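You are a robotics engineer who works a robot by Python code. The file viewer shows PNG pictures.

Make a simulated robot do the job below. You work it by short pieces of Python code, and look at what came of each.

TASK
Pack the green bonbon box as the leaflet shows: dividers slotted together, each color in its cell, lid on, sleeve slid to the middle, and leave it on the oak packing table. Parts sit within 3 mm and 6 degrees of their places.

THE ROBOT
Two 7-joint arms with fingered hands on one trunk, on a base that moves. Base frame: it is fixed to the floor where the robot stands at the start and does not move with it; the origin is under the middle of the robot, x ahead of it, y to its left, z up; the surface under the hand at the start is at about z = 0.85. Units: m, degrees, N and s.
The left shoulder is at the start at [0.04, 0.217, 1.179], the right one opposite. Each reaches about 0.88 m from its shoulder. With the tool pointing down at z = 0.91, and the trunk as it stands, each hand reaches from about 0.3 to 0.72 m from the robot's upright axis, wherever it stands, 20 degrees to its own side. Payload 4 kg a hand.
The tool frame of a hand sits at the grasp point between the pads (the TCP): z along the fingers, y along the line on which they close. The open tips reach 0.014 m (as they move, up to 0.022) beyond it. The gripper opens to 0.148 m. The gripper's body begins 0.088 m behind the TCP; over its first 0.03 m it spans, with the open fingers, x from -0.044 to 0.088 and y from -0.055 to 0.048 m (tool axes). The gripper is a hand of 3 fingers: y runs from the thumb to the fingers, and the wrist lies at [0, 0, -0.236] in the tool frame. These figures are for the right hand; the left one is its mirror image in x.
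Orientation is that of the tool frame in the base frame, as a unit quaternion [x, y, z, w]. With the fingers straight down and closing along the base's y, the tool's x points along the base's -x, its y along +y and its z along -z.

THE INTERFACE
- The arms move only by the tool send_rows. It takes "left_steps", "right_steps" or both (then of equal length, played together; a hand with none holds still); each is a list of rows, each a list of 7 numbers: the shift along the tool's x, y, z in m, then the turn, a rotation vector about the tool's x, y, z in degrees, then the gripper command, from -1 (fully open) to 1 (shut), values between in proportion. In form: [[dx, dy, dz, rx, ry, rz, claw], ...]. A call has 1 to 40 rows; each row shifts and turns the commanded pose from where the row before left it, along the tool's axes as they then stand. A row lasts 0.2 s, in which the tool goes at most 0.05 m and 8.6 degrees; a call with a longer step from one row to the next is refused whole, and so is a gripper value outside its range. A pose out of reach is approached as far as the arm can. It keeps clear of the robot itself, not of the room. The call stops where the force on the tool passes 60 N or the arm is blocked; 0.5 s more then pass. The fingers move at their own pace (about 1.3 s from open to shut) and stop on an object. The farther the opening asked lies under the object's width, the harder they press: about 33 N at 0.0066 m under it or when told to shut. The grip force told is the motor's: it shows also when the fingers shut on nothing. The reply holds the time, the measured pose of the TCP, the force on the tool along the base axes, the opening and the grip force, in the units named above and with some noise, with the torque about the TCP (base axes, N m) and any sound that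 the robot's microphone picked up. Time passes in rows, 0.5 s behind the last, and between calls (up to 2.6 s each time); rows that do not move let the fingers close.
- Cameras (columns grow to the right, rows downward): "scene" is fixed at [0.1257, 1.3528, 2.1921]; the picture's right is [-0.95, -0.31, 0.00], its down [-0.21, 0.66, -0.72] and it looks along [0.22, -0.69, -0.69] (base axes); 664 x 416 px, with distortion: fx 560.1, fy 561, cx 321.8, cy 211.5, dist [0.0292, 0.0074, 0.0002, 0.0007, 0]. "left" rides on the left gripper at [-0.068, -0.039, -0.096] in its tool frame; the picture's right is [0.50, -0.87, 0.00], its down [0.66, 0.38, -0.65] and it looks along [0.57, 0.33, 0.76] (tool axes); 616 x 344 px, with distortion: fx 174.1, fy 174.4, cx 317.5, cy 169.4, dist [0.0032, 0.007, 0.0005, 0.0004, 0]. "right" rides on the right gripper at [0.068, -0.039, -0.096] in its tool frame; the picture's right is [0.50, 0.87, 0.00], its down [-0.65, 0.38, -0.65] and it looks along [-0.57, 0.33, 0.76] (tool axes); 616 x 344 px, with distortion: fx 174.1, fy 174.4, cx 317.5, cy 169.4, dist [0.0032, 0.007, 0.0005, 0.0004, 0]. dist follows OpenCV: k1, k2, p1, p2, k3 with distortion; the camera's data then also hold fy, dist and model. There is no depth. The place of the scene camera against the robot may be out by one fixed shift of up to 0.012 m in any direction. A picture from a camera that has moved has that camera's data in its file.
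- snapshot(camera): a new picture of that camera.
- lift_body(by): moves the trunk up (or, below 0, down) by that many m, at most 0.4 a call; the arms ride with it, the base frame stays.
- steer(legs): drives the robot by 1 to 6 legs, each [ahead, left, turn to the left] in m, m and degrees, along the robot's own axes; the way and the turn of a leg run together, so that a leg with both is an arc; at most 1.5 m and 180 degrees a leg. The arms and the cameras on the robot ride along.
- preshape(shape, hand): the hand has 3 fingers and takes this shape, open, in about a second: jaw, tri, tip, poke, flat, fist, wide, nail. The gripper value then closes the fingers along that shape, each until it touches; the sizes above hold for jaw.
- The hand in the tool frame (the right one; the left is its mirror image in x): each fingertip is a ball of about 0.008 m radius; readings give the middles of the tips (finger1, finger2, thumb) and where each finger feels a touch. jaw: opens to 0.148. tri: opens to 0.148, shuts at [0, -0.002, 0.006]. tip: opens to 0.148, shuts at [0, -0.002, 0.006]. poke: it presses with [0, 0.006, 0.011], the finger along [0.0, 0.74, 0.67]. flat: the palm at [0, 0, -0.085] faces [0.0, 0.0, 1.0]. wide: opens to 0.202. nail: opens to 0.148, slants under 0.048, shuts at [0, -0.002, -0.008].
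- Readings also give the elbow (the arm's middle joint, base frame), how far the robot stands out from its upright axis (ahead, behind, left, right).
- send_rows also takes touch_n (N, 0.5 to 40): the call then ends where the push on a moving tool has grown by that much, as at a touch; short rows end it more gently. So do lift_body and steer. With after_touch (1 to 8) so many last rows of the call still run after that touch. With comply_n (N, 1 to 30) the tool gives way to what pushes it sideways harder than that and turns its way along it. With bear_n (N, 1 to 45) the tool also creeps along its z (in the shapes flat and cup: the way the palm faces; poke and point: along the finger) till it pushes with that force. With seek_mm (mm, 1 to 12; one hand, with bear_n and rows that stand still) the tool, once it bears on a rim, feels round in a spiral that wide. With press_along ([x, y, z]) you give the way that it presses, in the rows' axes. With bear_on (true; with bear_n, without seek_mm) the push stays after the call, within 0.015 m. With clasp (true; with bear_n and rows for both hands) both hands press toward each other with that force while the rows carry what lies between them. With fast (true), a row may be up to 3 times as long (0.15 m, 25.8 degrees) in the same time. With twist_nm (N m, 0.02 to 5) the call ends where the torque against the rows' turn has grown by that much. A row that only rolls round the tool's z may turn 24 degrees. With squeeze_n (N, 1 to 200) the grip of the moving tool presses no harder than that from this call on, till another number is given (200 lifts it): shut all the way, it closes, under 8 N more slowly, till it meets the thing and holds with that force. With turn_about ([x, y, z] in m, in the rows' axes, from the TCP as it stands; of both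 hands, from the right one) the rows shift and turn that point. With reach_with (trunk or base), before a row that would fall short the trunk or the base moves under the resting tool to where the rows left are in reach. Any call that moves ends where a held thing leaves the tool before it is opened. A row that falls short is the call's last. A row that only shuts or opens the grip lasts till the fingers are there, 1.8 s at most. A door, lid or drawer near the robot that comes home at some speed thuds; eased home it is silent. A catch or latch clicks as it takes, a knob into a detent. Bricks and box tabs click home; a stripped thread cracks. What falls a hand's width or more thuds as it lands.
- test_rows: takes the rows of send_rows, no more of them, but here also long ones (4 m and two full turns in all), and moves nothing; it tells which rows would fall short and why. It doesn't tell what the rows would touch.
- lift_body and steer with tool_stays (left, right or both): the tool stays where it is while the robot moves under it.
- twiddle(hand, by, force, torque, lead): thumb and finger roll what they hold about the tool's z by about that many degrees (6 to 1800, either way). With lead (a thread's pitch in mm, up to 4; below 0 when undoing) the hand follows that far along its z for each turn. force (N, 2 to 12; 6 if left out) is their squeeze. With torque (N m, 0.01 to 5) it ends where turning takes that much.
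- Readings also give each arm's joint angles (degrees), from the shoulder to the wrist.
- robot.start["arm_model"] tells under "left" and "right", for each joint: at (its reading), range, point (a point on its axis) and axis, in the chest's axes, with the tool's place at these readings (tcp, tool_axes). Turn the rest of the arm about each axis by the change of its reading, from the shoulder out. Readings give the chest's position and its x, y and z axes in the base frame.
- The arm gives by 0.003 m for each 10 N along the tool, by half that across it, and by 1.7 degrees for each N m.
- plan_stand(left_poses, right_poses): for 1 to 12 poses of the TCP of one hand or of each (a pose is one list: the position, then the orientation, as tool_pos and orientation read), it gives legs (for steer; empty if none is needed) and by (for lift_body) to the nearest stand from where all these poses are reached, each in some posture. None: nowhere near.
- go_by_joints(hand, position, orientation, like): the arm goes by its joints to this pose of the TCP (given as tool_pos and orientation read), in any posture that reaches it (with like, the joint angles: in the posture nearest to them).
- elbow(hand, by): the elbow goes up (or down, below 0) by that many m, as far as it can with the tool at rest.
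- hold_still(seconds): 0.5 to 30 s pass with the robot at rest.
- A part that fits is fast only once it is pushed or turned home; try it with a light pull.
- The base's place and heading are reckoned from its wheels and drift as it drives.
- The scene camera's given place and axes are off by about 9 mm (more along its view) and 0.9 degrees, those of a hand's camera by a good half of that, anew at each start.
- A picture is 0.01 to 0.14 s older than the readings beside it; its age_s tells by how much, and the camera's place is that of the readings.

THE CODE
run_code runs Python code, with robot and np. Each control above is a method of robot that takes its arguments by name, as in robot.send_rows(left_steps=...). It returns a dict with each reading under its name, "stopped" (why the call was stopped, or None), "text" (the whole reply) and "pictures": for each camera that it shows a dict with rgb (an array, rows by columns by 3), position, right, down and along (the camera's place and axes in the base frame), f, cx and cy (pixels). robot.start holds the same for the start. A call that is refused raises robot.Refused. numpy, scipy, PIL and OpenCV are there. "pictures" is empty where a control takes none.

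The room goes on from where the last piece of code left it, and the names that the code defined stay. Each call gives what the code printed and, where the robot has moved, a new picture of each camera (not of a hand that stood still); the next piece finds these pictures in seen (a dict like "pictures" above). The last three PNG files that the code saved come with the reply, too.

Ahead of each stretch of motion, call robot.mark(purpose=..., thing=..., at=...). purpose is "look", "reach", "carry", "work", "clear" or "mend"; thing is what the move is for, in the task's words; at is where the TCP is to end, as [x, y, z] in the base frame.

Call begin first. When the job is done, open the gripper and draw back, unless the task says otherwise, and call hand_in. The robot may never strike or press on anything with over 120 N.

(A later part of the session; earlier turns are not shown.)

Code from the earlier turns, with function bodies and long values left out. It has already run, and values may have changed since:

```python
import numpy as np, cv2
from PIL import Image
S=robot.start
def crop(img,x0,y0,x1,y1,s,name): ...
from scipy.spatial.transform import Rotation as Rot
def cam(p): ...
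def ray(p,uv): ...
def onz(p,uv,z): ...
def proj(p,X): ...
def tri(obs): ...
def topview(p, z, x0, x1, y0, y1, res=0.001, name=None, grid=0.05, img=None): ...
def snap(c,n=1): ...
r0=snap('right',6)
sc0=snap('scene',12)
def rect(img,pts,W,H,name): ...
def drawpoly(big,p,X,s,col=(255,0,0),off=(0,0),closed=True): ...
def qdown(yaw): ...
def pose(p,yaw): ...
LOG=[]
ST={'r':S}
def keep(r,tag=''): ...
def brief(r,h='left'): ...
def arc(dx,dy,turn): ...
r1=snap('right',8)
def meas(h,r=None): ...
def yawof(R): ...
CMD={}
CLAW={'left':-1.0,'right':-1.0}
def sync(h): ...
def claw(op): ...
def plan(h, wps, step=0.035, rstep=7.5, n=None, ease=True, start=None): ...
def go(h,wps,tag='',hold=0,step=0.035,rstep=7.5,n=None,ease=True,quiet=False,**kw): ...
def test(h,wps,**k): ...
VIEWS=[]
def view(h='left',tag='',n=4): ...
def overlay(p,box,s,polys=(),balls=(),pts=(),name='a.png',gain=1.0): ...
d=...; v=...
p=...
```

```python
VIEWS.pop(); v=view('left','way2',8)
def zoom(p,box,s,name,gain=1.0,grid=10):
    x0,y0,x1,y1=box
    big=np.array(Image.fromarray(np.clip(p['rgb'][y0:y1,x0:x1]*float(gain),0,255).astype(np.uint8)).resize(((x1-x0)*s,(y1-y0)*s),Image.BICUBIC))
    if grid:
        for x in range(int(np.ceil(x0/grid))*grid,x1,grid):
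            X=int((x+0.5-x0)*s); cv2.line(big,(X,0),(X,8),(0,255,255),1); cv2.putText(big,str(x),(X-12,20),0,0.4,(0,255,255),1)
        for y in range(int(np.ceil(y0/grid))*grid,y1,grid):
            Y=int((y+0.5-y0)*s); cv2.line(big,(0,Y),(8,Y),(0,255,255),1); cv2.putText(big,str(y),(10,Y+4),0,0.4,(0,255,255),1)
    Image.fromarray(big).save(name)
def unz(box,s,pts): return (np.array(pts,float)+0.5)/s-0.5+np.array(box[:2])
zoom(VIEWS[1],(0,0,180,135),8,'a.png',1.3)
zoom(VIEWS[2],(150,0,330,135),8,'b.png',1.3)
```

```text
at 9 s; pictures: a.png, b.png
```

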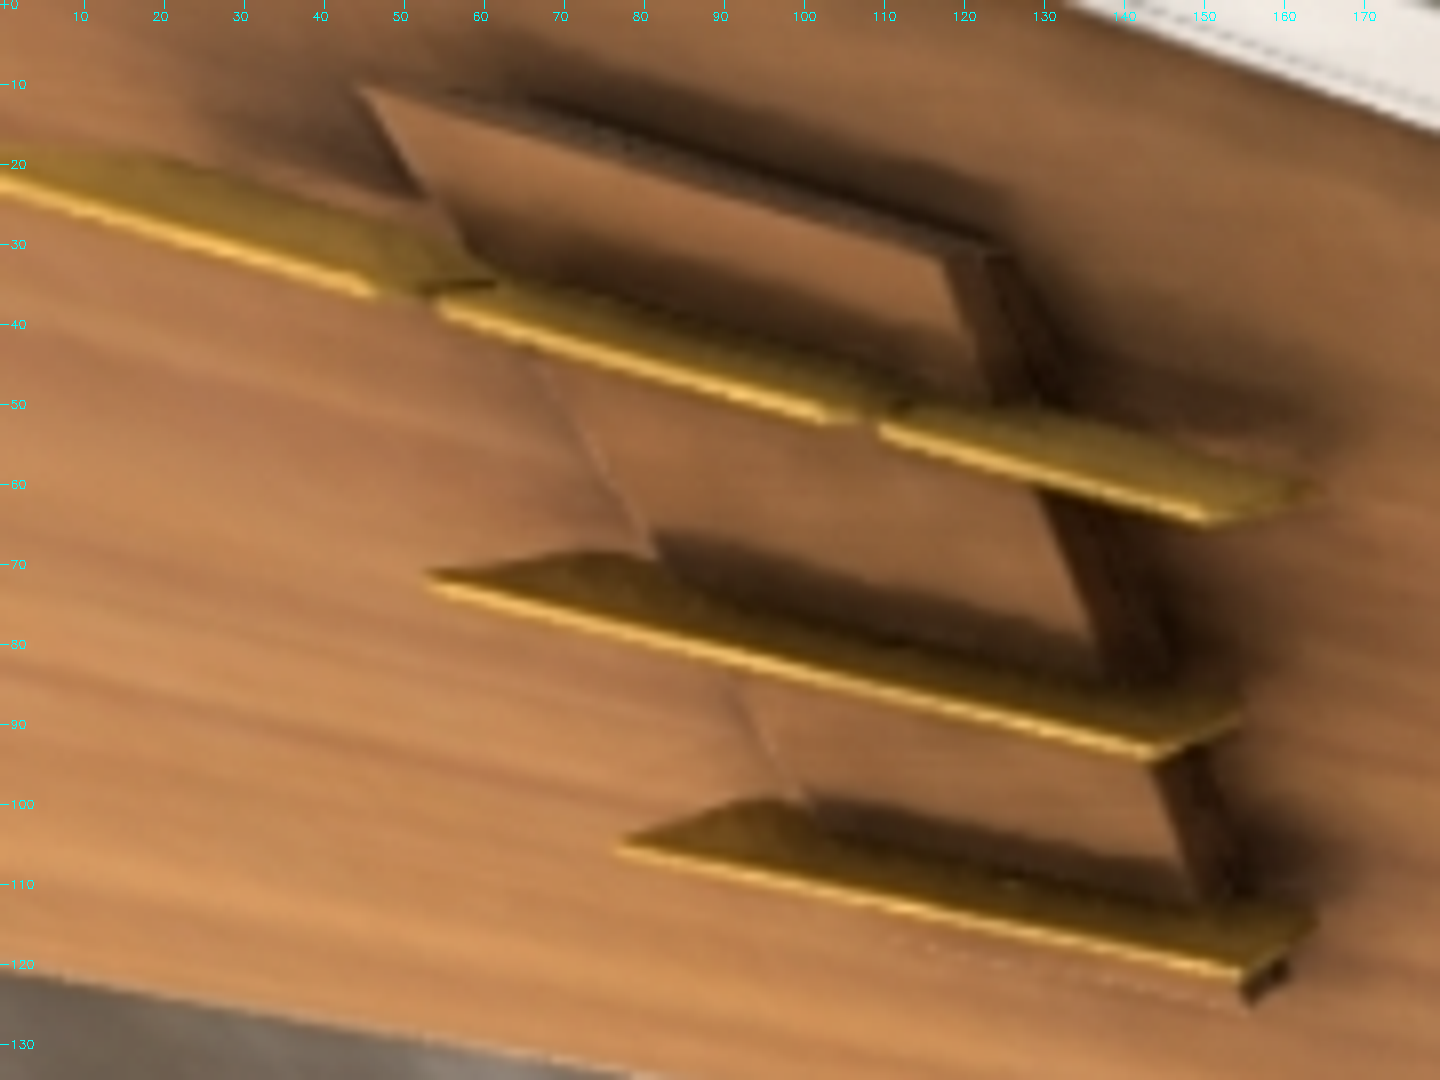

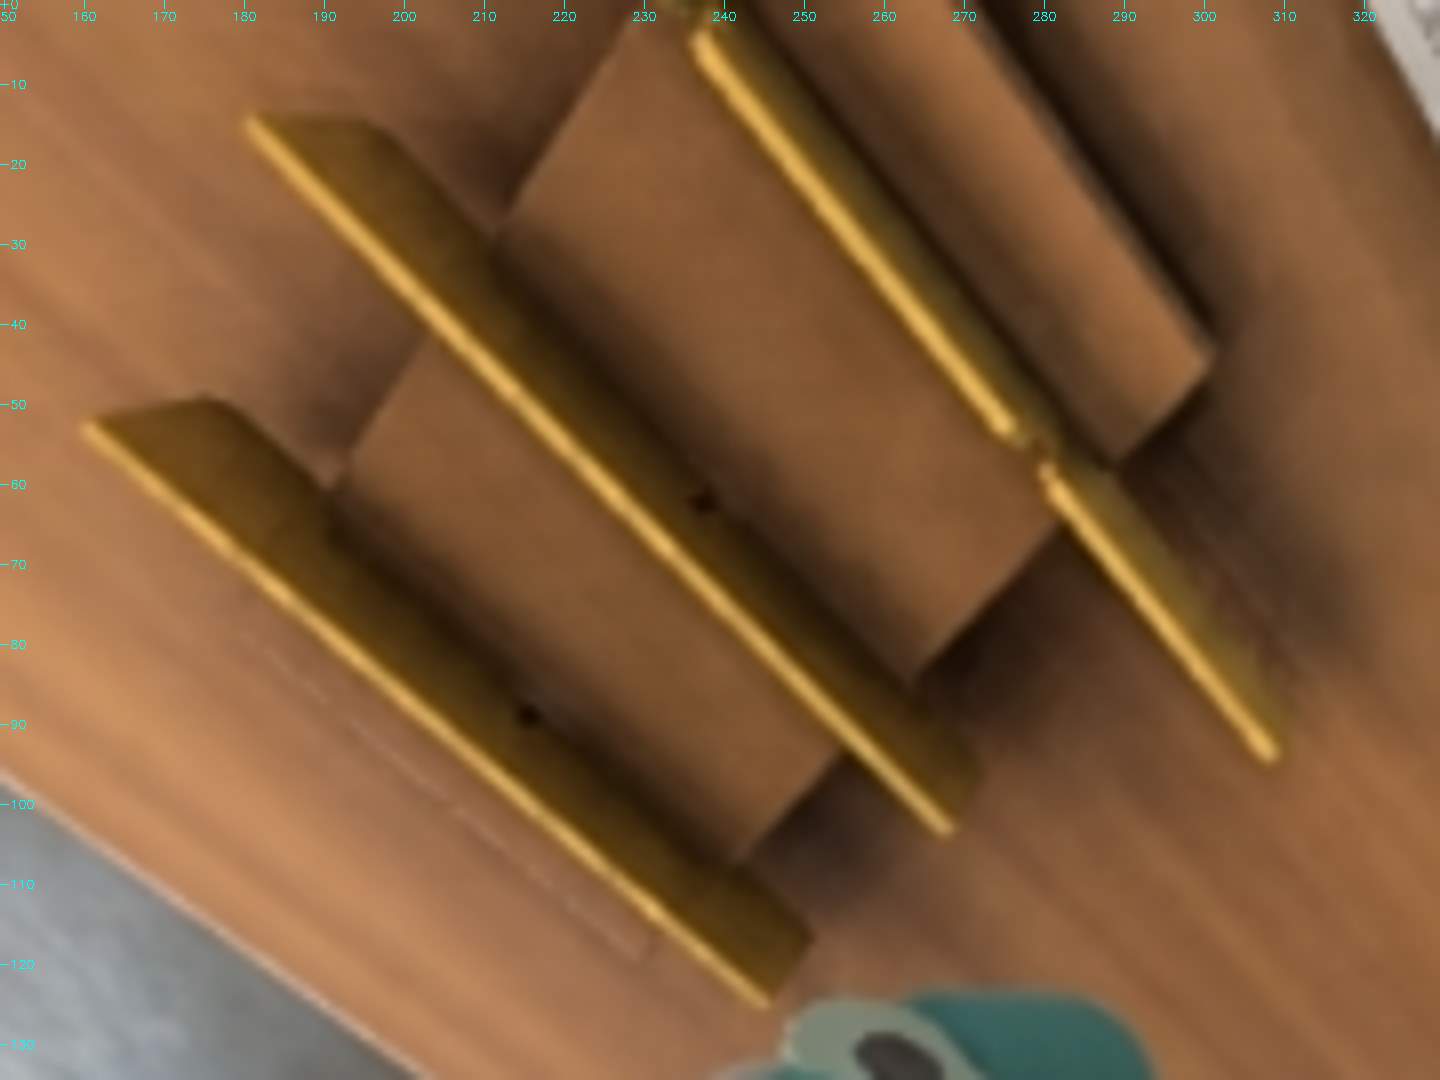

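```python
A=unz((0,0),8,[[428,578],[1157,755],[617,848],[1245,977],[1215,521],[878,428],[828,419],[438,307],[377,291],[943,258],[1245,712],[1318,918]])
B=unz((150,0),8,[[247,119],[950,833],[82,424],[769,1003],[1276,760],[1044,470],[1015,437],[697,33],[0,0],[1213,357],[982,775],[814,940]])
nm=['s2 L','s2 R','s1 L','s1 R','long R','slotR r','slotR l','slotL r',None,'rack corner','s2 R bottom','s1 R bottom']
for n,a,b in zip(nm,A,B):
    if n: X,e=tri([(VIEWS[1],a),(VIEWS[2],b)]); print(n,X.round(4),np.round(np.array(e)*1000,2))
zoom(VIEWS[1],(265,20,395,160),8,'a.png',1.3)
zoom(VIEWS[0],(220,90,330,190),10,'b.png',1.3)
zoom(VIEWS[1],(435,75,605,170),9,'c.png',1.8)
```

```text
s2 L [0.5754 0.2912 0.8767] [0.03 0.03]
s2 R [0.5604 0.2042 0.8758] [0.39 0.39]
s1 L [0.5362 0.2977 0.8772] [0.4 0.4]
s1 R [0.5213 0.2108 0.8754] [0.76 0.76]
long R [0.5958 0.1779 0.8745] [0.43 0.43]
slotR r [0.6026 0.2178 0.8745] [0.31 0.31]
slotR l [0.6034 0.2218 0.8764] [0.38 0.38]
slotL r [0.6101 0.262  0.8756] [0.42 0.42]
rack corner [0.6215 0.2099 0.8587] [0.44 0.44]
s2 R bottom [0.5609 0.2044 0.8548] [0.32 0.32]
s1 R bottom [0.5228 0.2104 0.8549] [0.01 0.01]
at 9 s; pictures: a.png, b.png, c.png
```

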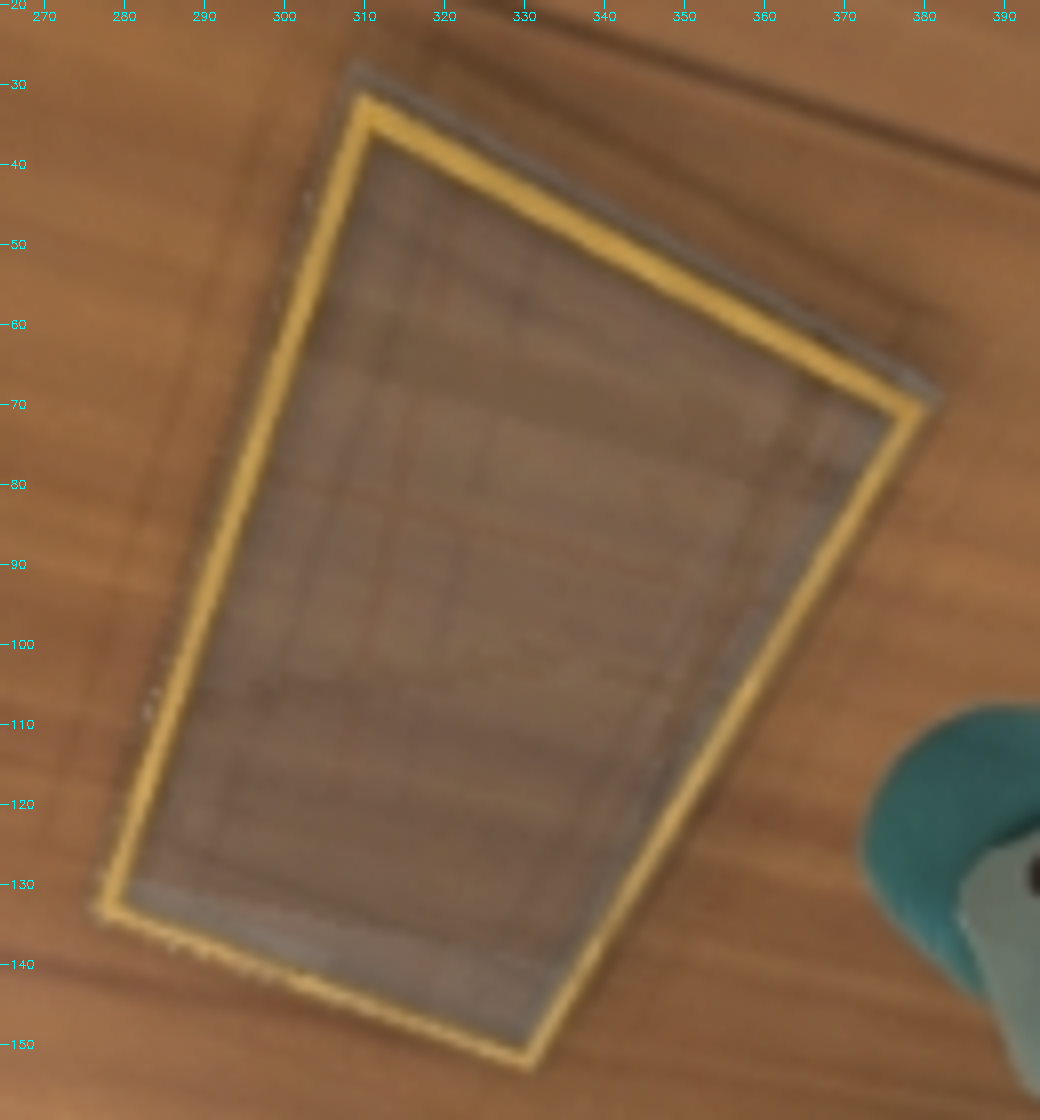

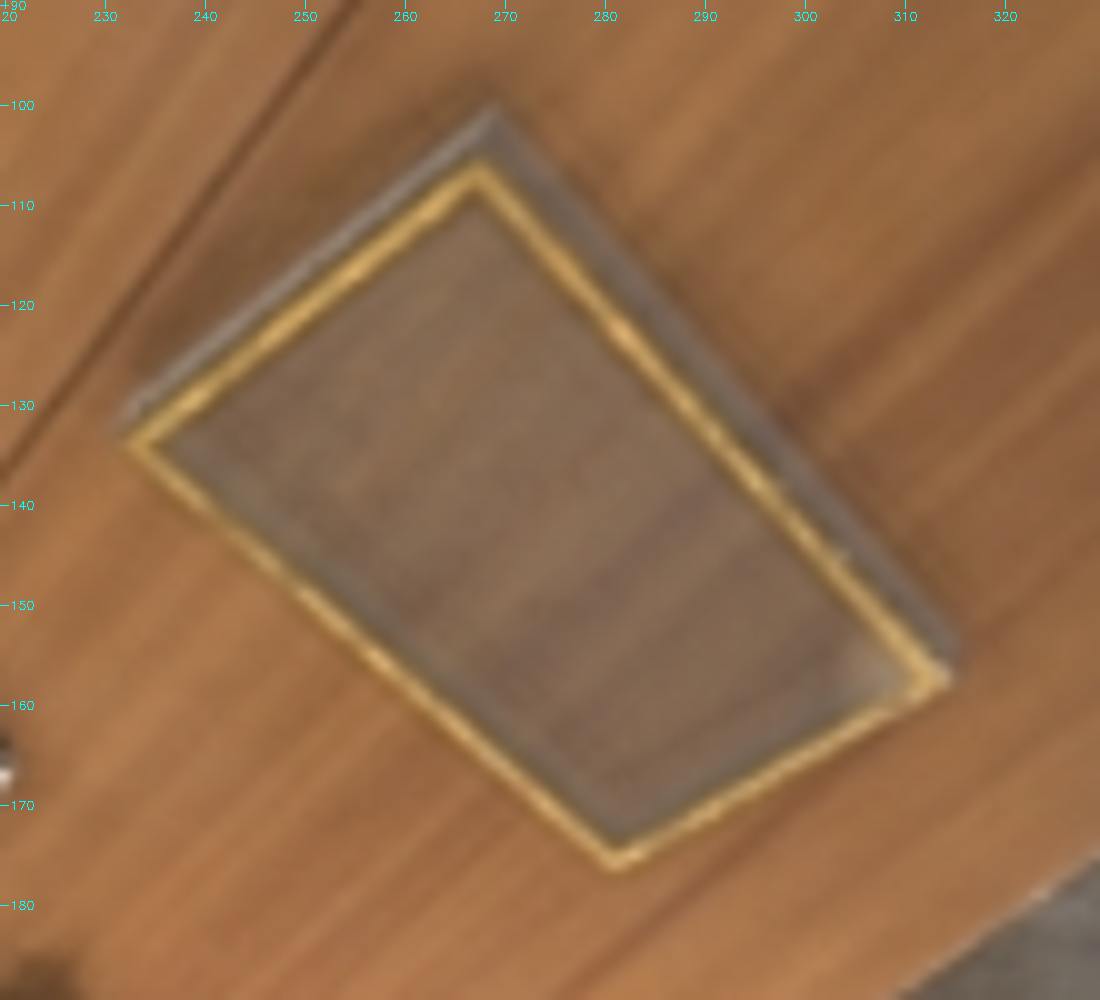

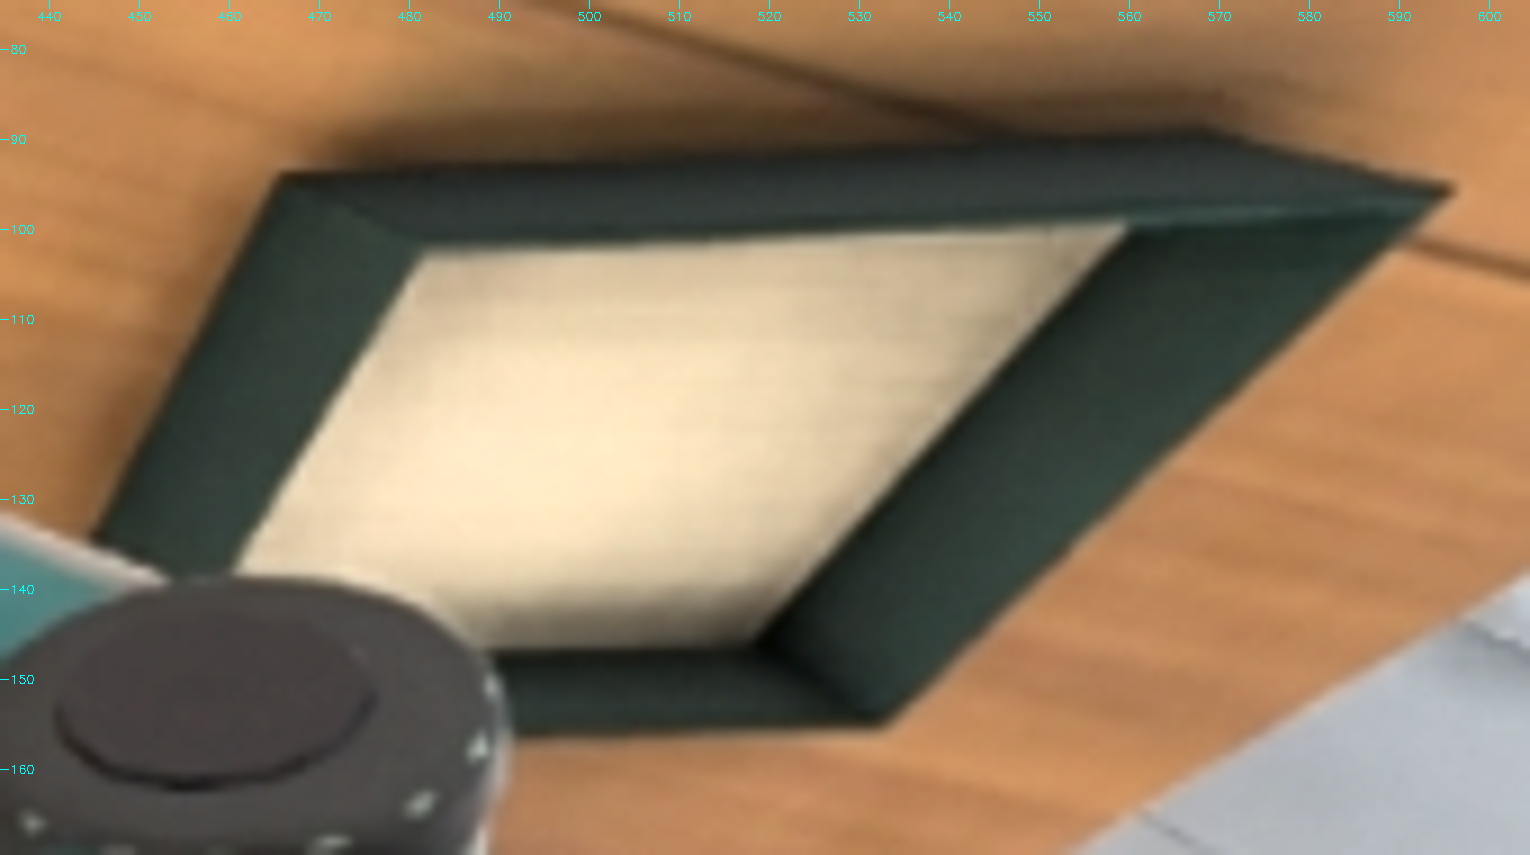

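```python
tr=np.array([586,70])/6+[150,130]-0.5
X,e=tri([(sc0,tr),(r0,unz((80,40),4,[[985,1150]])[0])]); print('leaflet top right approx',X,e)
# plane from scene homography
pts=np.array([[57,573],[586,70],[852,517],[403,1052]])/6+[150,130]-0.5
b1=onz(sc0,pts[2],0.85); b0=onz(sc0,pts[3],0.85); e=(b1-b0)/np.linalg.norm(b1-b0)
for b,t in [(b1,pts[1]),(b0,pts[0])]:
    c,vv=ray(sc0,t); vv=vv[0]; s=((b-c)@e)/(vv@e); T=c+s*vv; print(b.round(3),T.round(3),np.degrees(np.arctan2(np.hypot(*(T-b)[:2]),(T-b)[2])))
Rg=qdown(80.3); ty=Rg.apply([0,1,0])
pg=np.array([0.6067,0.242,0.905])+0.004*ty
robot.mark(purpose='reach',thing='long divider',at=[0.603,0.243,0.877])
r=go('left',[(pg,Rg,claw(0.03))],'above long',hold=2,step=0.03)
v=view('left','above long',8)
zoom(v,(170,40,450,260),5,'a.png',1.3,20)
```

```text
leaflet top right approx [0.79438924 0.06585613 1.13991948] [0.010922433242878457, 0.010922433242878442]
[0.651 0.075 0.85 ] [0.803 0.046 1.111] 30.58450155239133
[0.731 0.496 0.85 ] [0.879 0.468 1.11 ] 30.181453743015894
above long rows 7 stopped None pos [0.6024 0.2424 0.9042] yaw 80.35 err mm [-0.4 -0.3 -0.8] eang [0.12 0.4  0.04]
   F [-0.2, 0.6, 0.9] M [-0.02, 0.03, 0.02] open 0.0299 grip 0.1 J [85.1, 100.5, -92.9, 108.7, -122.0, 99.2, -8.0]
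   tips [[-0.0195, 0.0113, 0.0063], [0.02, 0.0115, 0.0057], [-0.0003, -0.0232, 0.0049]]
   extra left_mean force [0.13, 0.41, -0.14]
   extra right_mean force [0.25, -0.03, -0.05]
   extra left joints allow a turn about the tool's z of [160.0, -180.0]
at 10 s; pictures: scene, left, a.png
```

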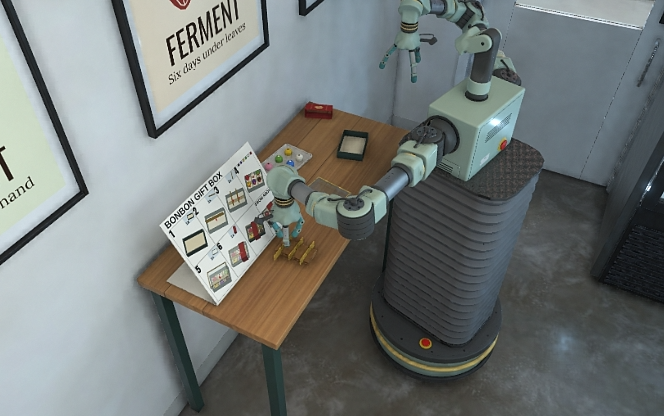

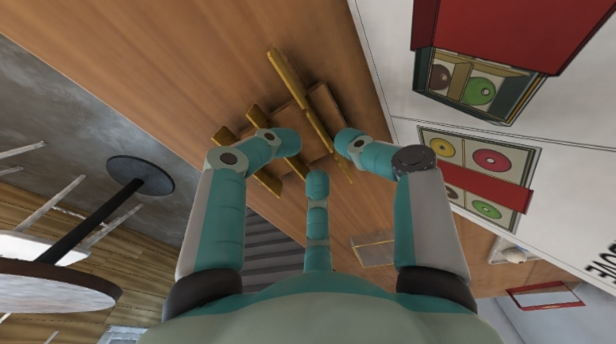

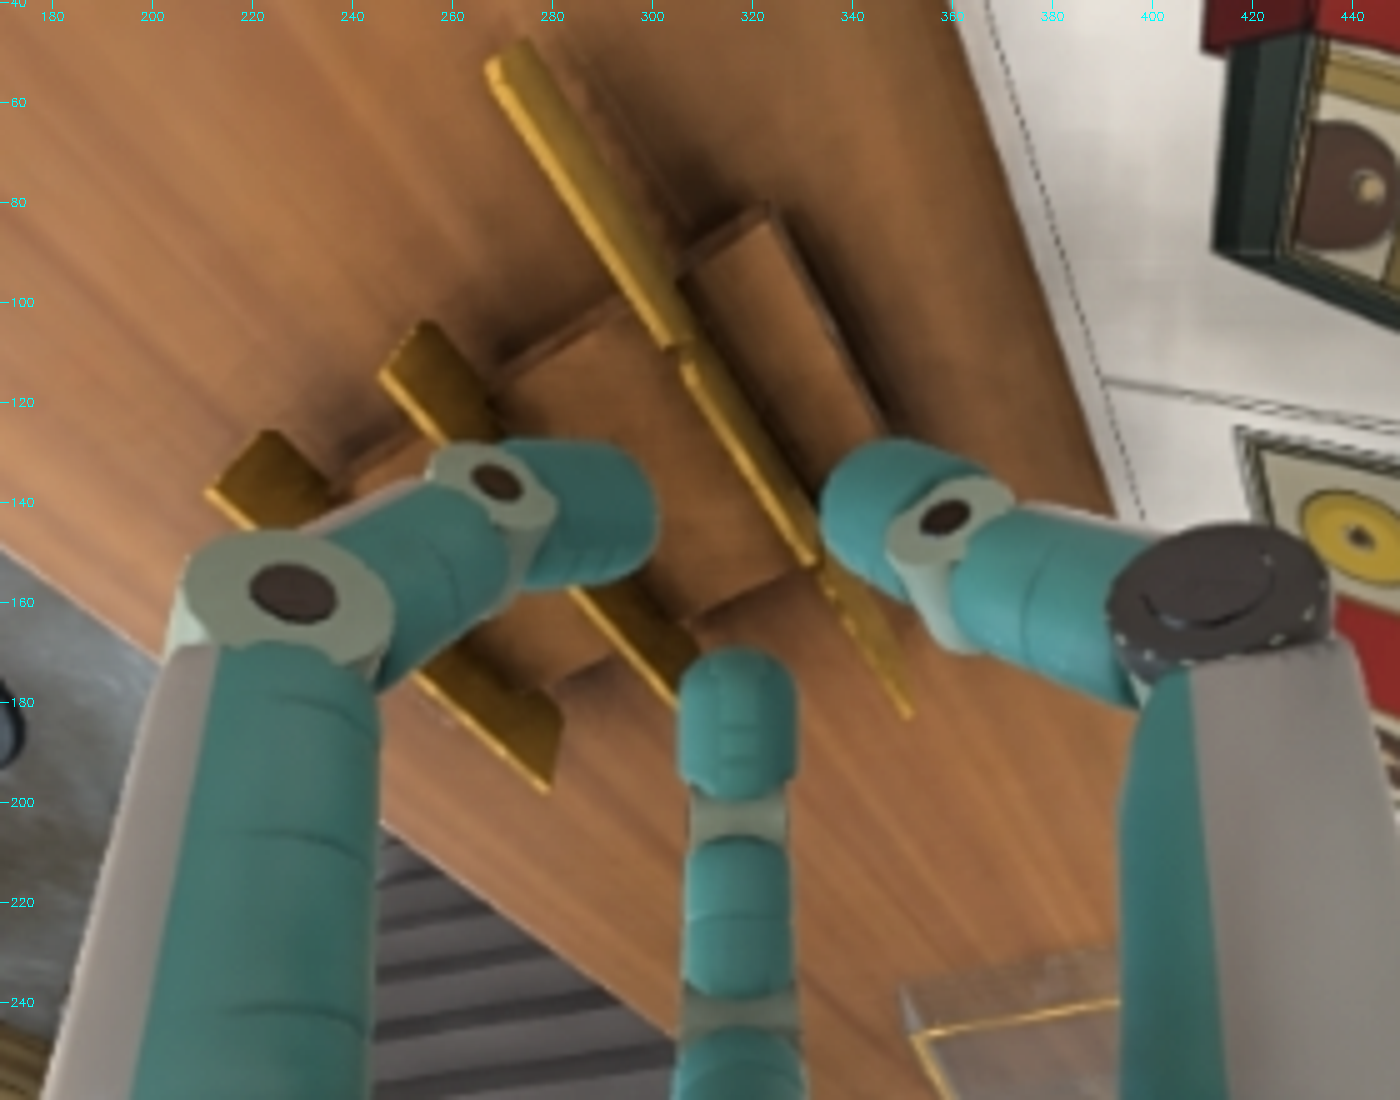

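```python
for v in VIEWS:
    p,R=v['tool']; c,Rm,K,d=cam(v); print(v['tag'],(R.inv().apply(c-p)*1000).round(1), (v['cmd'][1].inv().apply(c-v['cmd'][0])*1000).round(1), R.inv().apply(Rm).round(4).tolist())
zoom(VIEWS[3],(200,35,370,205),7,'a.png',1.3)
zoom(VIEWS[2],(330,90,616,280),5,'b.png',1.3)
zoom(VIEWS[3],(330,200,600,330),6,'c.png',1.3)
```

```text
after drive [-65.6 -39.7 -93.5] [-65.6 -39.7 -93.5] [[0.5017, -0.865, 0.0006], [0.6539, 0.3787, -0.655], [0.5664, 0.329, 0.7556]]
way1 [-65.7 -40.1 -95.4] [-64.7 -39.3 -95.1] [[0.5009, -0.8655, 0.0033], [0.6562, 0.3773, -0.6535], [0.5644, 0.3295, 0.7569]]
way2 [-66.6 -38.5 -96. ] [-65.2 -37.9 -94.9] [[0.4997, -0.8662, -0.0017], [0.6557, 0.3796, -0.6526], [0.566, 0.325, 0.7577]]
above long [-66.6 -37.9 -94.7] [-66.2 -38.2 -93.7] [[0.5004, -0.8658, -0.0039], [0.6533, 0.3806, -0.6545], [0.5682, 0.325, 0.756]]
at 10 s; pictures: a.png, b.png, c.png
```

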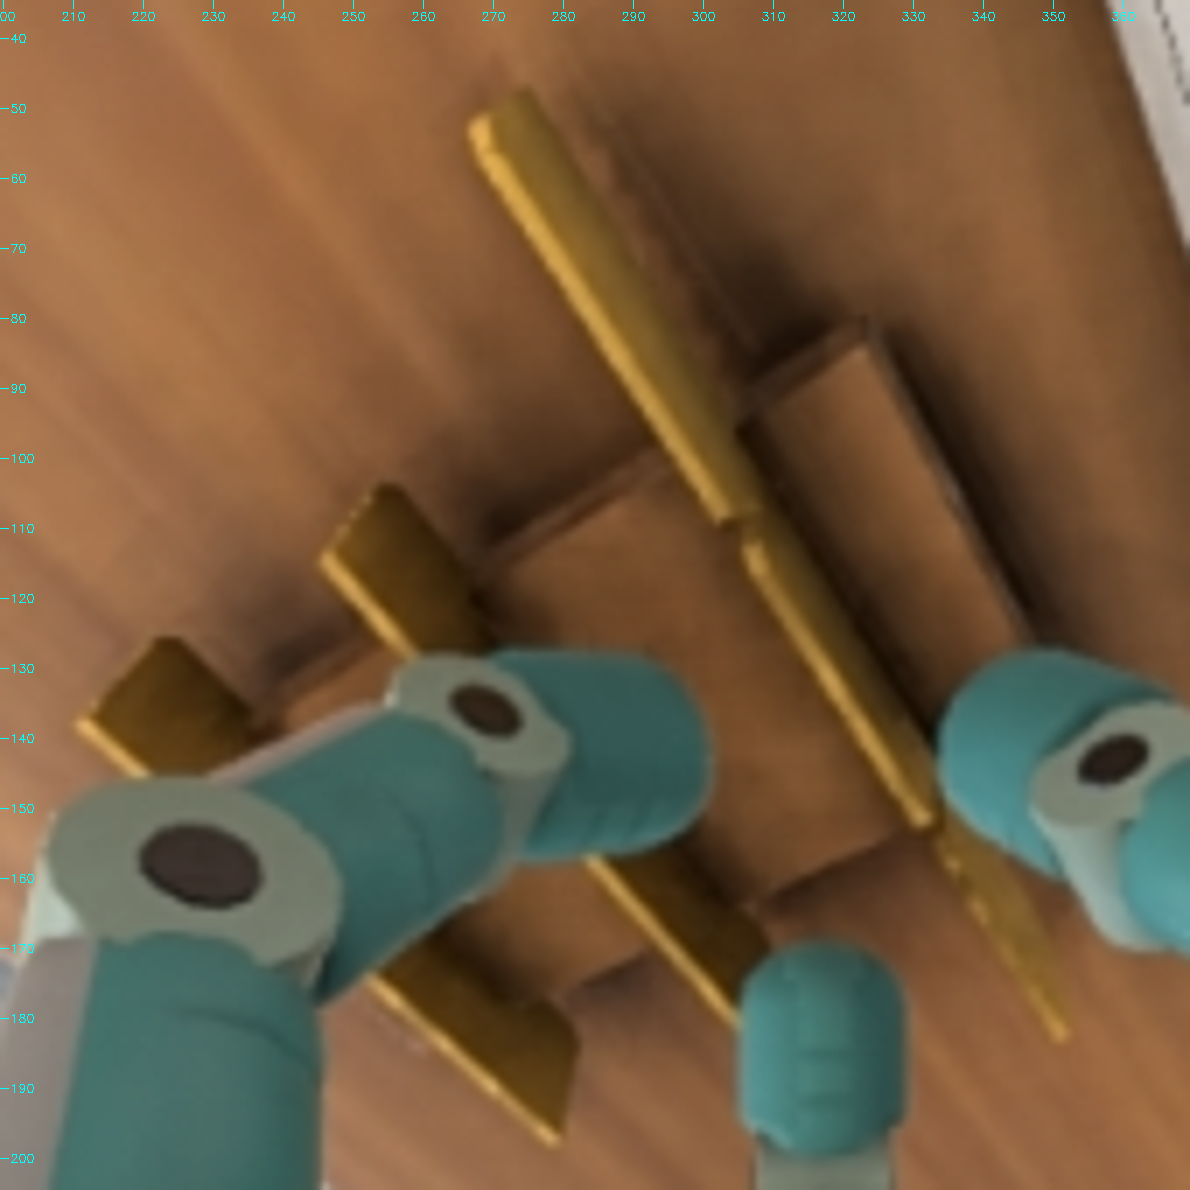

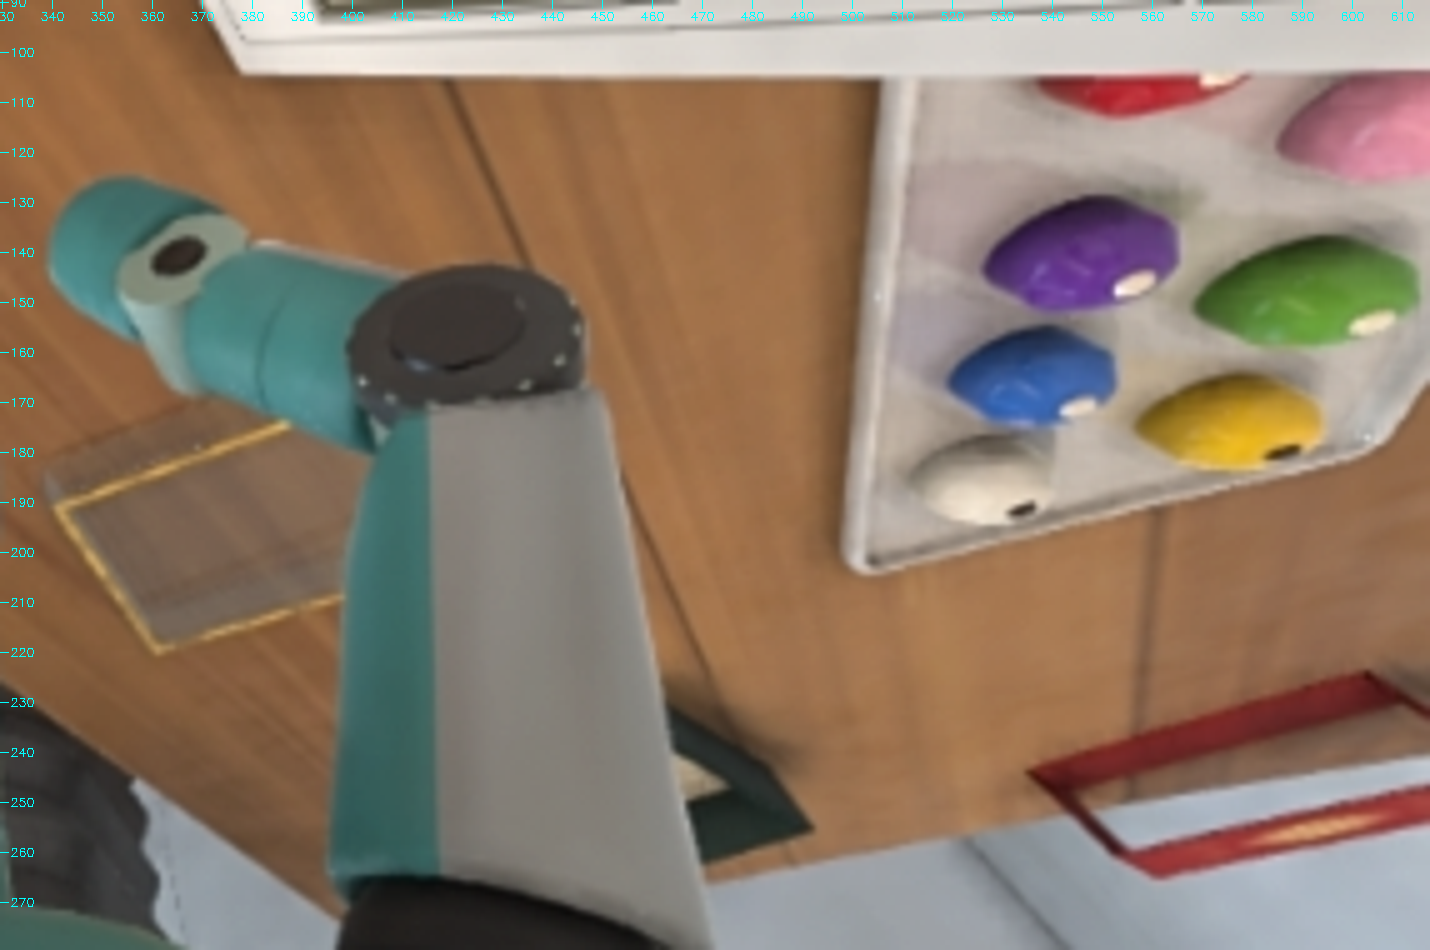

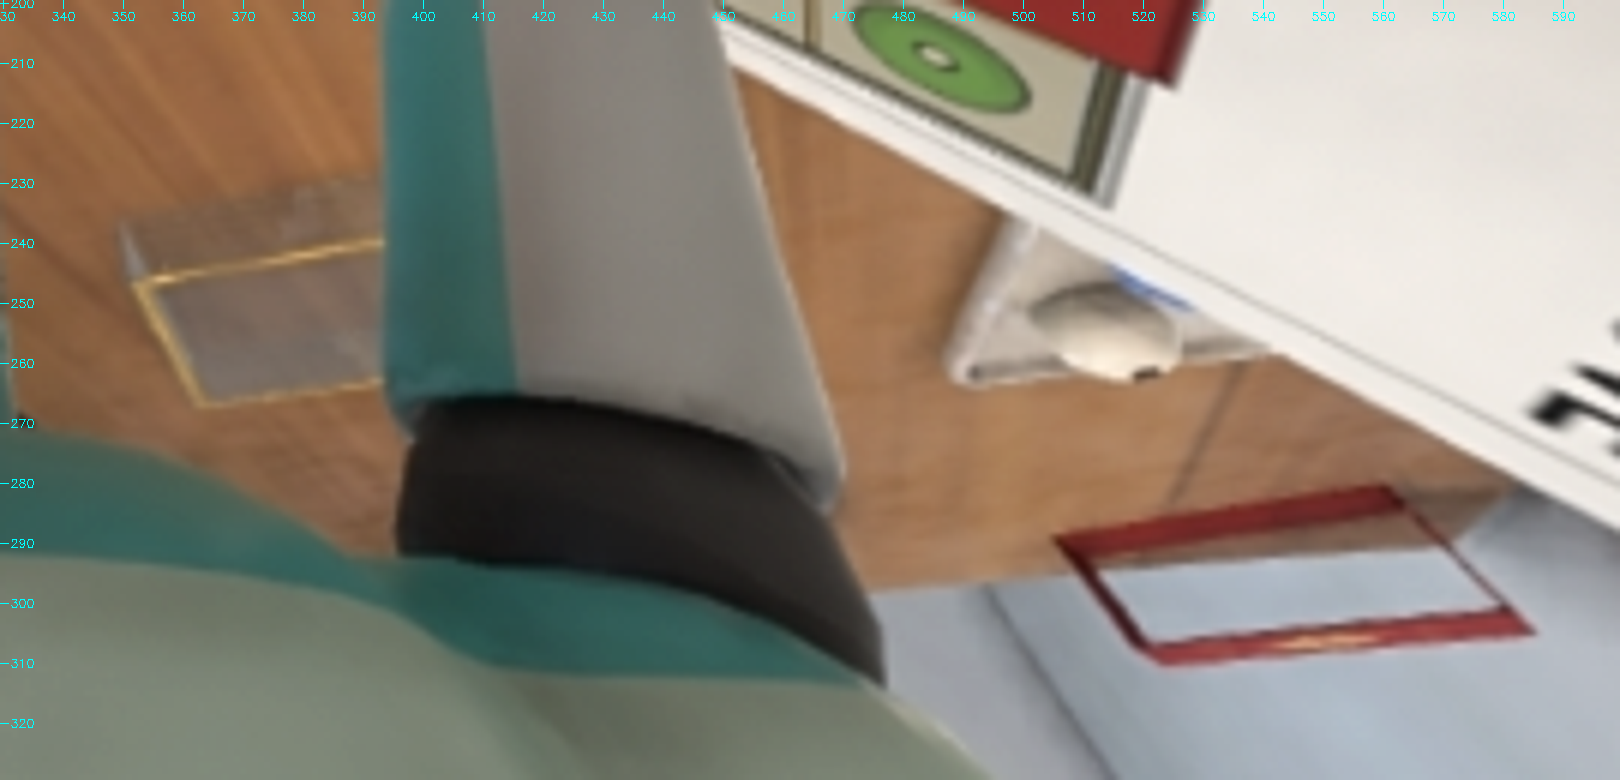

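```python
from scipy.optimize import least_squares
OBS={}
def add(vi,box,s,d):
    for k,uv in d.items(): OBS.setdefault(k,{})[vi]=unz(box,s,[uv])[0]
add(1,(0,0),8,{'s2L':[428,578],'s2R':[1157,755],'s1L':[617,848],'s1R':[1245,977],'lR':[1215,521],'slRr':[878,428],'slRl':[828,419],'slLr':[438,307],'slLl':[377,291],'rackR':[943,258],'rackL':[360,88],'s2Rb':[1245,712],'s1Rb':[1318,918]})
add(2,(150,0),8,{'s2L':[247,119],'s2R':[950,833],'s1L':[82,424],'s1R':[769,1003],'lR':[1276,760],'slRr':[1044,470],'slRl':[1015,437],'slLr':[697,33],'rackR':[1210,359],'s2Rb':[982,775],'s1Rb':[814,940]})
add(3,(200,35),7,{'s2L':[325,561],'s1L':[80,723],'s1R':[556,1143],'lR':[1064,1040],'slRl':[927,826],'slLr':[747,544],'slLl':[724,519],'rackL':[863,340],'s1Rb':[582,1045]})
add(1,(265,20),8,{'lidFL':[367,114],'lidFR':[912,412],'lidNL':[111,908],'lidNR':[526,1060]})
add(0,(220,90),10,{'lidFL':[140,441],'lidFR':[477,175],'lidNL':[615,861],'lidNR':[935,679]})
add(2,(330,90),5,{'lidNL':[61,510],'lidNR':[161,650],'purple':[1134,285],'blue':[1078,407],'white':[1022,511],'boxFR':[814,829],'slvA':[1027,771],'slvB':[1159,879],'slvC':[1371,671]})
add(3,(330,200),6,{'lidNL':[143,285],'lidNR':[203,405],'white':[1146,374],'slvA':[1054,538],'slvB':[1160,665],'slvC':[1388,485]})
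add(0,(70,0),7,{'purple':[731,341],'blue':[868,178],'white':[1043,8]})
add(1,(435,75),9,{'boxFR':[1458,188]})
def mkview(v,mount,dv=np.zeros(6),src='cam'):
    # returns a copy of v with corrected pose; mount: shift in camera axes (m), turn in camera axes (rad)
    if src=='cam': c,Rm,K,d=cam(v)
    else:
        p,R=v['tool']; sg=-1 if v['hand']=='left' else 1
        c=p+R.apply([sg*0.068,-0.039,-0.096]); Rm=R.apply(NOM[v['hand']])
    c=c+Rm.T@mount[:3]+dv[:3]
    Rm=(Rot.from_rotvec(dv[3:]).as_matrix()@Rm.T@Rot.from_rotvec(mount[3:]).as_matrix()).T
    w=dict(v); w['position']=c; w['right'],w['down'],w['along']=Rm; return w
def nom(sg):
    al=-np.array([sg*0.068,-0.039,-0.096]); al=np.array([-sg*0.567,0.327,0.756]); al/=np.linalg.norm(al)
    rt=np.array([0.5,sg*0.866,0]); rt-=al*(al@rt); rt/=np.linalg.norm(rt); return np.array([rt,np.cross(al,rt),al])
NOM={'left':nom(-1),'right':nom(1)}
def BA(src,sp=0.0003,sr=0.001,views=None):
    names=[k for k in OBS if len(OBS[k])>1]; nv=len(VIEWS)
    X0=np.array([tri([(VIEWS[i],uv) for i,uv in OBS[k].items()])[0] for k in names])
    def f(x):
        m=x[:6]; dv=x[6:6+6*nv].reshape(nv,6); X=x[6+6*nv:].reshape(-1,3)
        W=[mkview(v,m,d,src) for v,d in zip(VIEWS,dv)]; res=[]
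        for k,Xk in zip(names,X):
            for i,uv in OBS[k].items(): res+=list((proj(W[i],Xk)[0]-uv)/0.3)
        return np.r_[res,m[:3]/0.004,m[3:]/0.007,(dv/np.r_[[sp]*3,[sr]*3]).ravel()]
    s=least_squares(f,np.r_[np.zeros(6+6*nv),X0.ravel()],x_scale=0.001,loss='soft_l1',f_scale=2)
    cov=np.linalg.inv(s.jac.T@s.jac); x=s.x
    print(src,'cost',s.cost.round(1),'mount mm',(x[:3]*1000).round(2),'deg',np.degrees(x[3:6]).round(2),'sd',(np.sqrt(np.diag(cov))[:3]*1000).round(2),np.degrees(np.sqrt(np.diag(cov))[3:6]).round(2))
    dv=x[6:6+6*nv].reshape(nv,6); print(np.c_[dv[:,:3]*1000,np.degrees(dv[:,3:])].round(2))
    return x[:6],dv,dict(zip(names,x[6+6*nv:].reshape(-1,3)))
for src in ['tool','cam']:
    m,dv,X=BA(src)
    w=mkview(VIEWS[3],m,dv[3],src); p,R=VIEWS[3]['tool']; print('cam in tool',R.inv().apply(w['position']-p))
    for k in X: print('  ',k,X[k].round(4),end=';')
    print()
```

```text
tool cost 25.8 mount mm [-0.3  -3.05 -2.46] deg [0.11 0.33 0.05] sd [1.6  3.13 3.43] [0.18 0.19 0.18]
[[-0.01 -0.01 -0.08 -0.01  0.01  0.  ]
 [-0.01 -0.06  0.22  0.02  0.04 -0.04]
 [ 0.04  0.43 -0.06  0.1  -0.04  0.01]
 [-0.03 -0.32 -0.07 -0.08 -0.01  0.03]]
cam in tool [-0.07122735 -0.0407265  -0.09579055]
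   s2L [0.5774 0.2973 0.8714];   s2R [0.563  0.208  0.8712];   s1L [0.5375 0.3038 0.8716];   s1R [0.5234 0.2144 0.8712];   lR [0.5993 0.1812 0.8703];   slRr [0.6059 0.2221 0.8695];   slRl [0.6067 0.2263 0.871 ];   slLr [0.6132 0.2682 0.8687];   slLl [0.6139 0.2727 0.8705];   rackR [0.625  0.2142 0.8533];   rackL [0.6338 0.2735 0.8537];   s2Rb [0.5636 0.2083 0.8497];   s1Rb [0.5247 0.2142 0.8501];   lidFL [ 0.6459 -0.0078  0.8598];   lidFR [ 0.6156 -0.0983  0.8617];   lidNL [0.5135 0.0365 0.8608];   lidNR [ 0.4824 -0.054   0.8602];   purple [ 0.7599 -0.0987  0.8663];   blue [ 0.7434 -0.143   0.866 ];   white [ 0.7236 -0.1869  0.8663];   boxFR [ 0.6086 -0.3912  0.8711];   slvA [ 0.6926 -0.4825  0.8411];   slvB [ 0.7013 -0.5408  0.8775];   slvC [ 0.8017 -0.4628  0.8404];
cam cost 23.9 mount mm [-1.57 -3.25 -2.51] deg [ 0.17  0.33 -0.13] sd [1.61 3.14 3.45] [0.18 0.19 0.18]
[[ 0.05 -0.03  0.08 -0.   -0.01  0.02]
 [-0.12 -0.09 -0.05 -0.02  0.03 -0.02]
 [-0.02  0.39 -0.34  0.1  -0.03 -0.04]
 [ 0.08 -0.22  0.3  -0.05  0.01  0.05]]
cam in tool [-0.07071925 -0.03872108 -0.09478282]
   s2L [0.5764 0.2971 0.8718];   s2R [0.5619 0.2082 0.871 ];   s1L [0.5367 0.3035 0.8719];   s1R [0.5223 0.2145 0.8708];   lR [0.5981 0.1815 0.8699];   slRr [0.6047 0.2223 0.8695];   slRl [0.6055 0.2266 0.871 ];   slLr [0.6119 0.2683 0.8691];   slLl [0.6126 0.2728 0.8709];   rackR [0.6239 0.2145 0.8533];   rackL [0.6324 0.2737 0.8544];   s2Rb [0.5625 0.2085 0.8495];   s1Rb [0.5238 0.2144 0.8498];   lidFL [ 0.6452 -0.0075  0.8594];   lidFR [ 0.6151 -0.0978  0.8612];   lidNL [0.5127 0.0367 0.8598];   lidNR [ 0.4821 -0.0536  0.8591];   purple [ 0.759  -0.0977  0.8656];   blue [ 0.7425 -0.1419  0.8653];   white [ 0.7228 -0.1857  0.8655];   boxFR [ 0.6086 -0.3888  0.8698];   slvA [ 0.692  -0.4723  0.8421];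   slvB [ 0.7005 -0.528   0.8784];   slvC [ 0.7997 -0.4535  0.8415];
at 10 s; pictures: none, as the robot has not moved
```

```python
from scipy.ndimage import map_coordinates, gaussian_filter
def tealness(rgb):
    f=rgb.astype(float); return (f[...,1]+f[...,2])/2-f[...,0]
def sil_points(v,c0,angs,r0,r1):
    T=tealness(v['rgb']); out=[]
    for a in np.radians(angs):
        rr=np.arange(r0,r1,0.1); pts=c0+np.outer(rr,[np.cos(a),np.sin(a)])
        pr=map_coordinates(T,[pts[:,1],pts[:,0]],order=3,mode='nearest'); g=-np.gradient(gaussian_filter(pr,4))
        i=np.argmax(g); out.append(pts[i])
    return np.array(out)
def toolcam(h,mount):
    sg=-1 if h=='left' else 1
    v={'hand':h,'tool':(np.zeros(3),Rot.identity()),'f':174.1,'fy':174.4,'cx':317.5,'cy':169.4,'dist':np.array([0.0032,0.007,0.0005,0.0004,0])}
    return mkview(v,mount,src='tool')
tc=toolcam('left',np.zeros(6)); SIL=[]; ims=[]
for vi,v in enumerate(VIEWS):
    big=np.array(Image.fromarray(v['rgb'][70:250,150:490]).resize((340*3,180*3),Image.BICUBIC))
    for j in range(3):
        c0=proj(tc,v['tips'][j])[0]
        angs={0:np.arange(-80,41,10),1:np.arange(-170,-9,10),2:np.arange(-220,-89,10)}[j]
        if vi==0: angs={0:np.arange(-130,1,10),1:np.arange(-170,-9,10),2:np.arange(-180,-50,10)}[j]
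        P_=sil_points(v,c0,angs,4,32 if j!=1 else 18); SIL.append((vi,j,P_))
        for q in P_: cv2.circle(big,tuple(np.int32((q+.5-[150,70])*3)),1,(255,0,0),-1)
    ims.append(big)
Image.fromarray(np.vstack([np.hstack(ims[:2]),np.hstack(ims[2:])])).save('a.png')
def fsil(x,ret=False):
    mm=np.r_[x[:3],np.radians([0.14,0.33,-0.04])]; t=toolcam('left',mm); res=[]
    for vi,j,P_ in SIL:
        c,vv=ray(t,P_); tip=VIEWS[vi]['tips'][j].copy(); rr=np.hypot(*tip[:2]); tip[:2]*=(rr+x[4])/rr
        d=tip-c; res+=list((np.linalg.norm(d-(vv@d)[:,None]*vv,axis=1)-x[3])*1000)
    return np.r_[res,x[4]*1000*0.5]
s=least_squares(fsil,[0,0,0,0.009,0],x_scale=0.001,loss='soft_l1',f_scale=0.4); print(s.x*1000,np.std(s.fun),toolcam('left',np.r_[s.x[:3],0,0,0])['position'])
k=0
for vi,j,P_ in SIL: print(vi,j,s.fun[k:k+len(P_)].round(1)); k+=len(P_)
```

```text
[-0.27072593  2.38907685 -6.01997698 10.33863962  2.45151146] 0.5844888658187527 [-0.06998453 -0.03983098 -0.10211492]
0 0 [-1.2 -1.3 -1.6 -1.6 -1.8 -1.5 -1.5 -1.4 -1.4 -1.2 -1.1 -0.8 -0.6 -0.2]
0 1 [-0.1 -0.1 -0.2 -0.1  0.  -0.3 -0.3 -0.  -0.1 -0.4 -0.5 -0.5 -0.1 -0.8
 -0.6 -0.3 -0.7]
0 2 [0.4 0.6 0.8 0.9 0.9 0.8 0.9 0.9 0.8 0.6 0.4 0.5 0.3]
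1 0 [0.3 0.3 0.6 0.5 0.4 0.5 0.5 0.7 0.8 0.8 0.7 0.6 0.3]
1 1 [ 0.1  0.   0.1  0.2 -0.3 -0.5 -0.7 -0.4 -0.4 -0.7  0.  -0.5 -0.2 -0.
  0.  -0.2 -0.2]
1 2 [ 0.5  0.5  0.3  0.3  0.1 -0.2 -0.4 -0.6 -0.7 -0.9 -0.9 -0.8 -0.8 -0.9]
2 0 [ 1.   1.   0.8  0.6  0.4  0.2  0.1  0.3  0.1  0.1 -0.1 -0.3 -0.6]
2 1 [-0.7 -0.6 -0.4 -0.3 -0.3 -0.4 -0.4 -0.5 -0.2 -0.1  0.1  0.2  0.4  0.6
  0.7  0.5  0.4]
2 2 [-0.3 -0.2  0.   0.4  0.3  0.2  0.2  0.3  0.3  0.3  0.4  0.4  0.4  0.3]
3 0 [ 0.4  0.2  0.  -0.2 -0.3 -0.4 -0.5 -0.4 -0.3 -0.2 -0.3 -0.2 -0.1]
3 1 [ 0.   0.3  0.3  0.4  0.3  0.2 -0.1 -0.1 -0.2 -0.1  0.1  0.1  0.5  0.5
  0.4  0.2  0. ]
3 2 [-1.  -0.9 -0.8 -0.4 -0.1 -0.2 -0.   0.2  0.3  0.5  0.4  0.8  0.7  0.6]
at 10 s; pictures: none, as the robot has not moved
```

```python
def rows_to(h,wps,start=None,**k):
    rows,end,c=plan(h,wps,start=start,**k); return rows,end,c
def run(h,segs,tag='',hold=0,quiet=False,**kw):
    # segs: list of (wps, dict of plan options)
    rows=[]; st=CMD[h]; c0=CLAW[h]
    for wps,o in segs:
        rr,st,c=plan(h,wps,start=st,**o); CLAW[h]=c; rows+=rr
    rows+=[[0,0,0,0,0,0,c]]*hold
    try: r=keep(robot.send_rows(**{h+'_steps':rows},**kw),tag)
    except Exception as e:
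        CLAW[h]=c0; raise
    CMD[h]=st; p,R=meas(h); err=p-st[0]; eang=np.degrees((R*st[1].inv()).as_rotvec())
    if r['stopped'] or 'bear_n' in kw or 'comply_n' in kw: sync(h)
    if not quiet:
        print(tag,'rows',len(rows),'stopped',r['stopped'],'pos',p,'yaw %.2f'%yawof(R),'err mm',(err*1000).round(1),'eang',eang.round(2))
        print('   F',r[h+'_wrist_force'],'M',r[h+'_moment'],'open',r[h+'_opening'],'grip',r[h+'_gripper_force'],'J',r[h+'_joint angles'])
        print('   tips',r[h+'_fingertips'])
        for k in r:
            if k not in S and 'joints allow' not in k: print('   extra',k,r[k])
    return r
p0=CMD['left'][0]+[0.0037,0.0049,0]
r=run('left',[([([p0[0],p0[1],0.895],Rg,None),([p0[0],p0[1],0.880],Rg,None)],dict(step=0.005,ease=False)),([([p0[0],p0[1],0.863],Rg,None)],dict(step=0.0012,ease=False))],'down to rack',touch_n=2.0)
print(r['text'][:600])
v=view('left','rack touch',8)
zoom(v,(170,10,450,260),5,'a.png',1.3,20)
```

```text
down to rack rows 21 stopped stopped in row 11 (left hand): the force on the tool changed by as much as was asked; the commanded pose now lies on the row's line, as far along as the tool got pos [0.6053 0.2475 0.8777] yaw 80.35 err mm [-1.2 -0.1 14.7] eang [0.12 0.4  0.04]
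   F [-0.3, -0.7, 2.0] M [0.04, 0.01, 0.06] open 0.0296 grip 0.0 J [83.3, 99.7, -96.2, 106.4, -120.2, 92.6, -6.7]
   tips [[-0.0195, 0.0113, 0.0063], [0.0193, 0.0125, 0.0058], [-0.0003, -0.0232, 0.0049]]
   extra left_touch [[-0.0192, 0.0076, 0.0151], None, None]
   extra stopped in row 11 (left hand) the force on the tool changed by as much as was asked; the commanded pose now lies on the row's line, as far along as the tool got
t: 12.9
left_tool_pos: [0.6053, 0.2475, 0.8777]
left_orientation: [-0.645, 0.764, 0.003, -0.002]
left_wrist_force: [-0.3, -0.7, 2.0]
left_moment: [0.04, 0.01, 0.06]
left_opening: 0.0296
left_gripper_force: 0.0
left_shape: jaw
left_fingertips: [[-0.0195, 0.0113, 0.0063], [0.0193, 0.0125, 0.0058], [-0.0003, -0.0232, 0.0049]]
left_touch: [[-0.0192, 0.0076, 0.0151], -, -]
left_joint angles: [83.3, 99.7, -96.2, 106.4, -120.2, 92.6, -6.7]
left_elbow: [0.3577, 0.3598, 1.1802]
right_tool_pos: [0.4164, -0.5035, 1.1223]
right_orientation: [0.206, 0.978, 0.0, -0.001]
right_wrist_force: [-0.3, 0.0, 0.6]
r
at 13 s; pictures: scene, left, a.png
```

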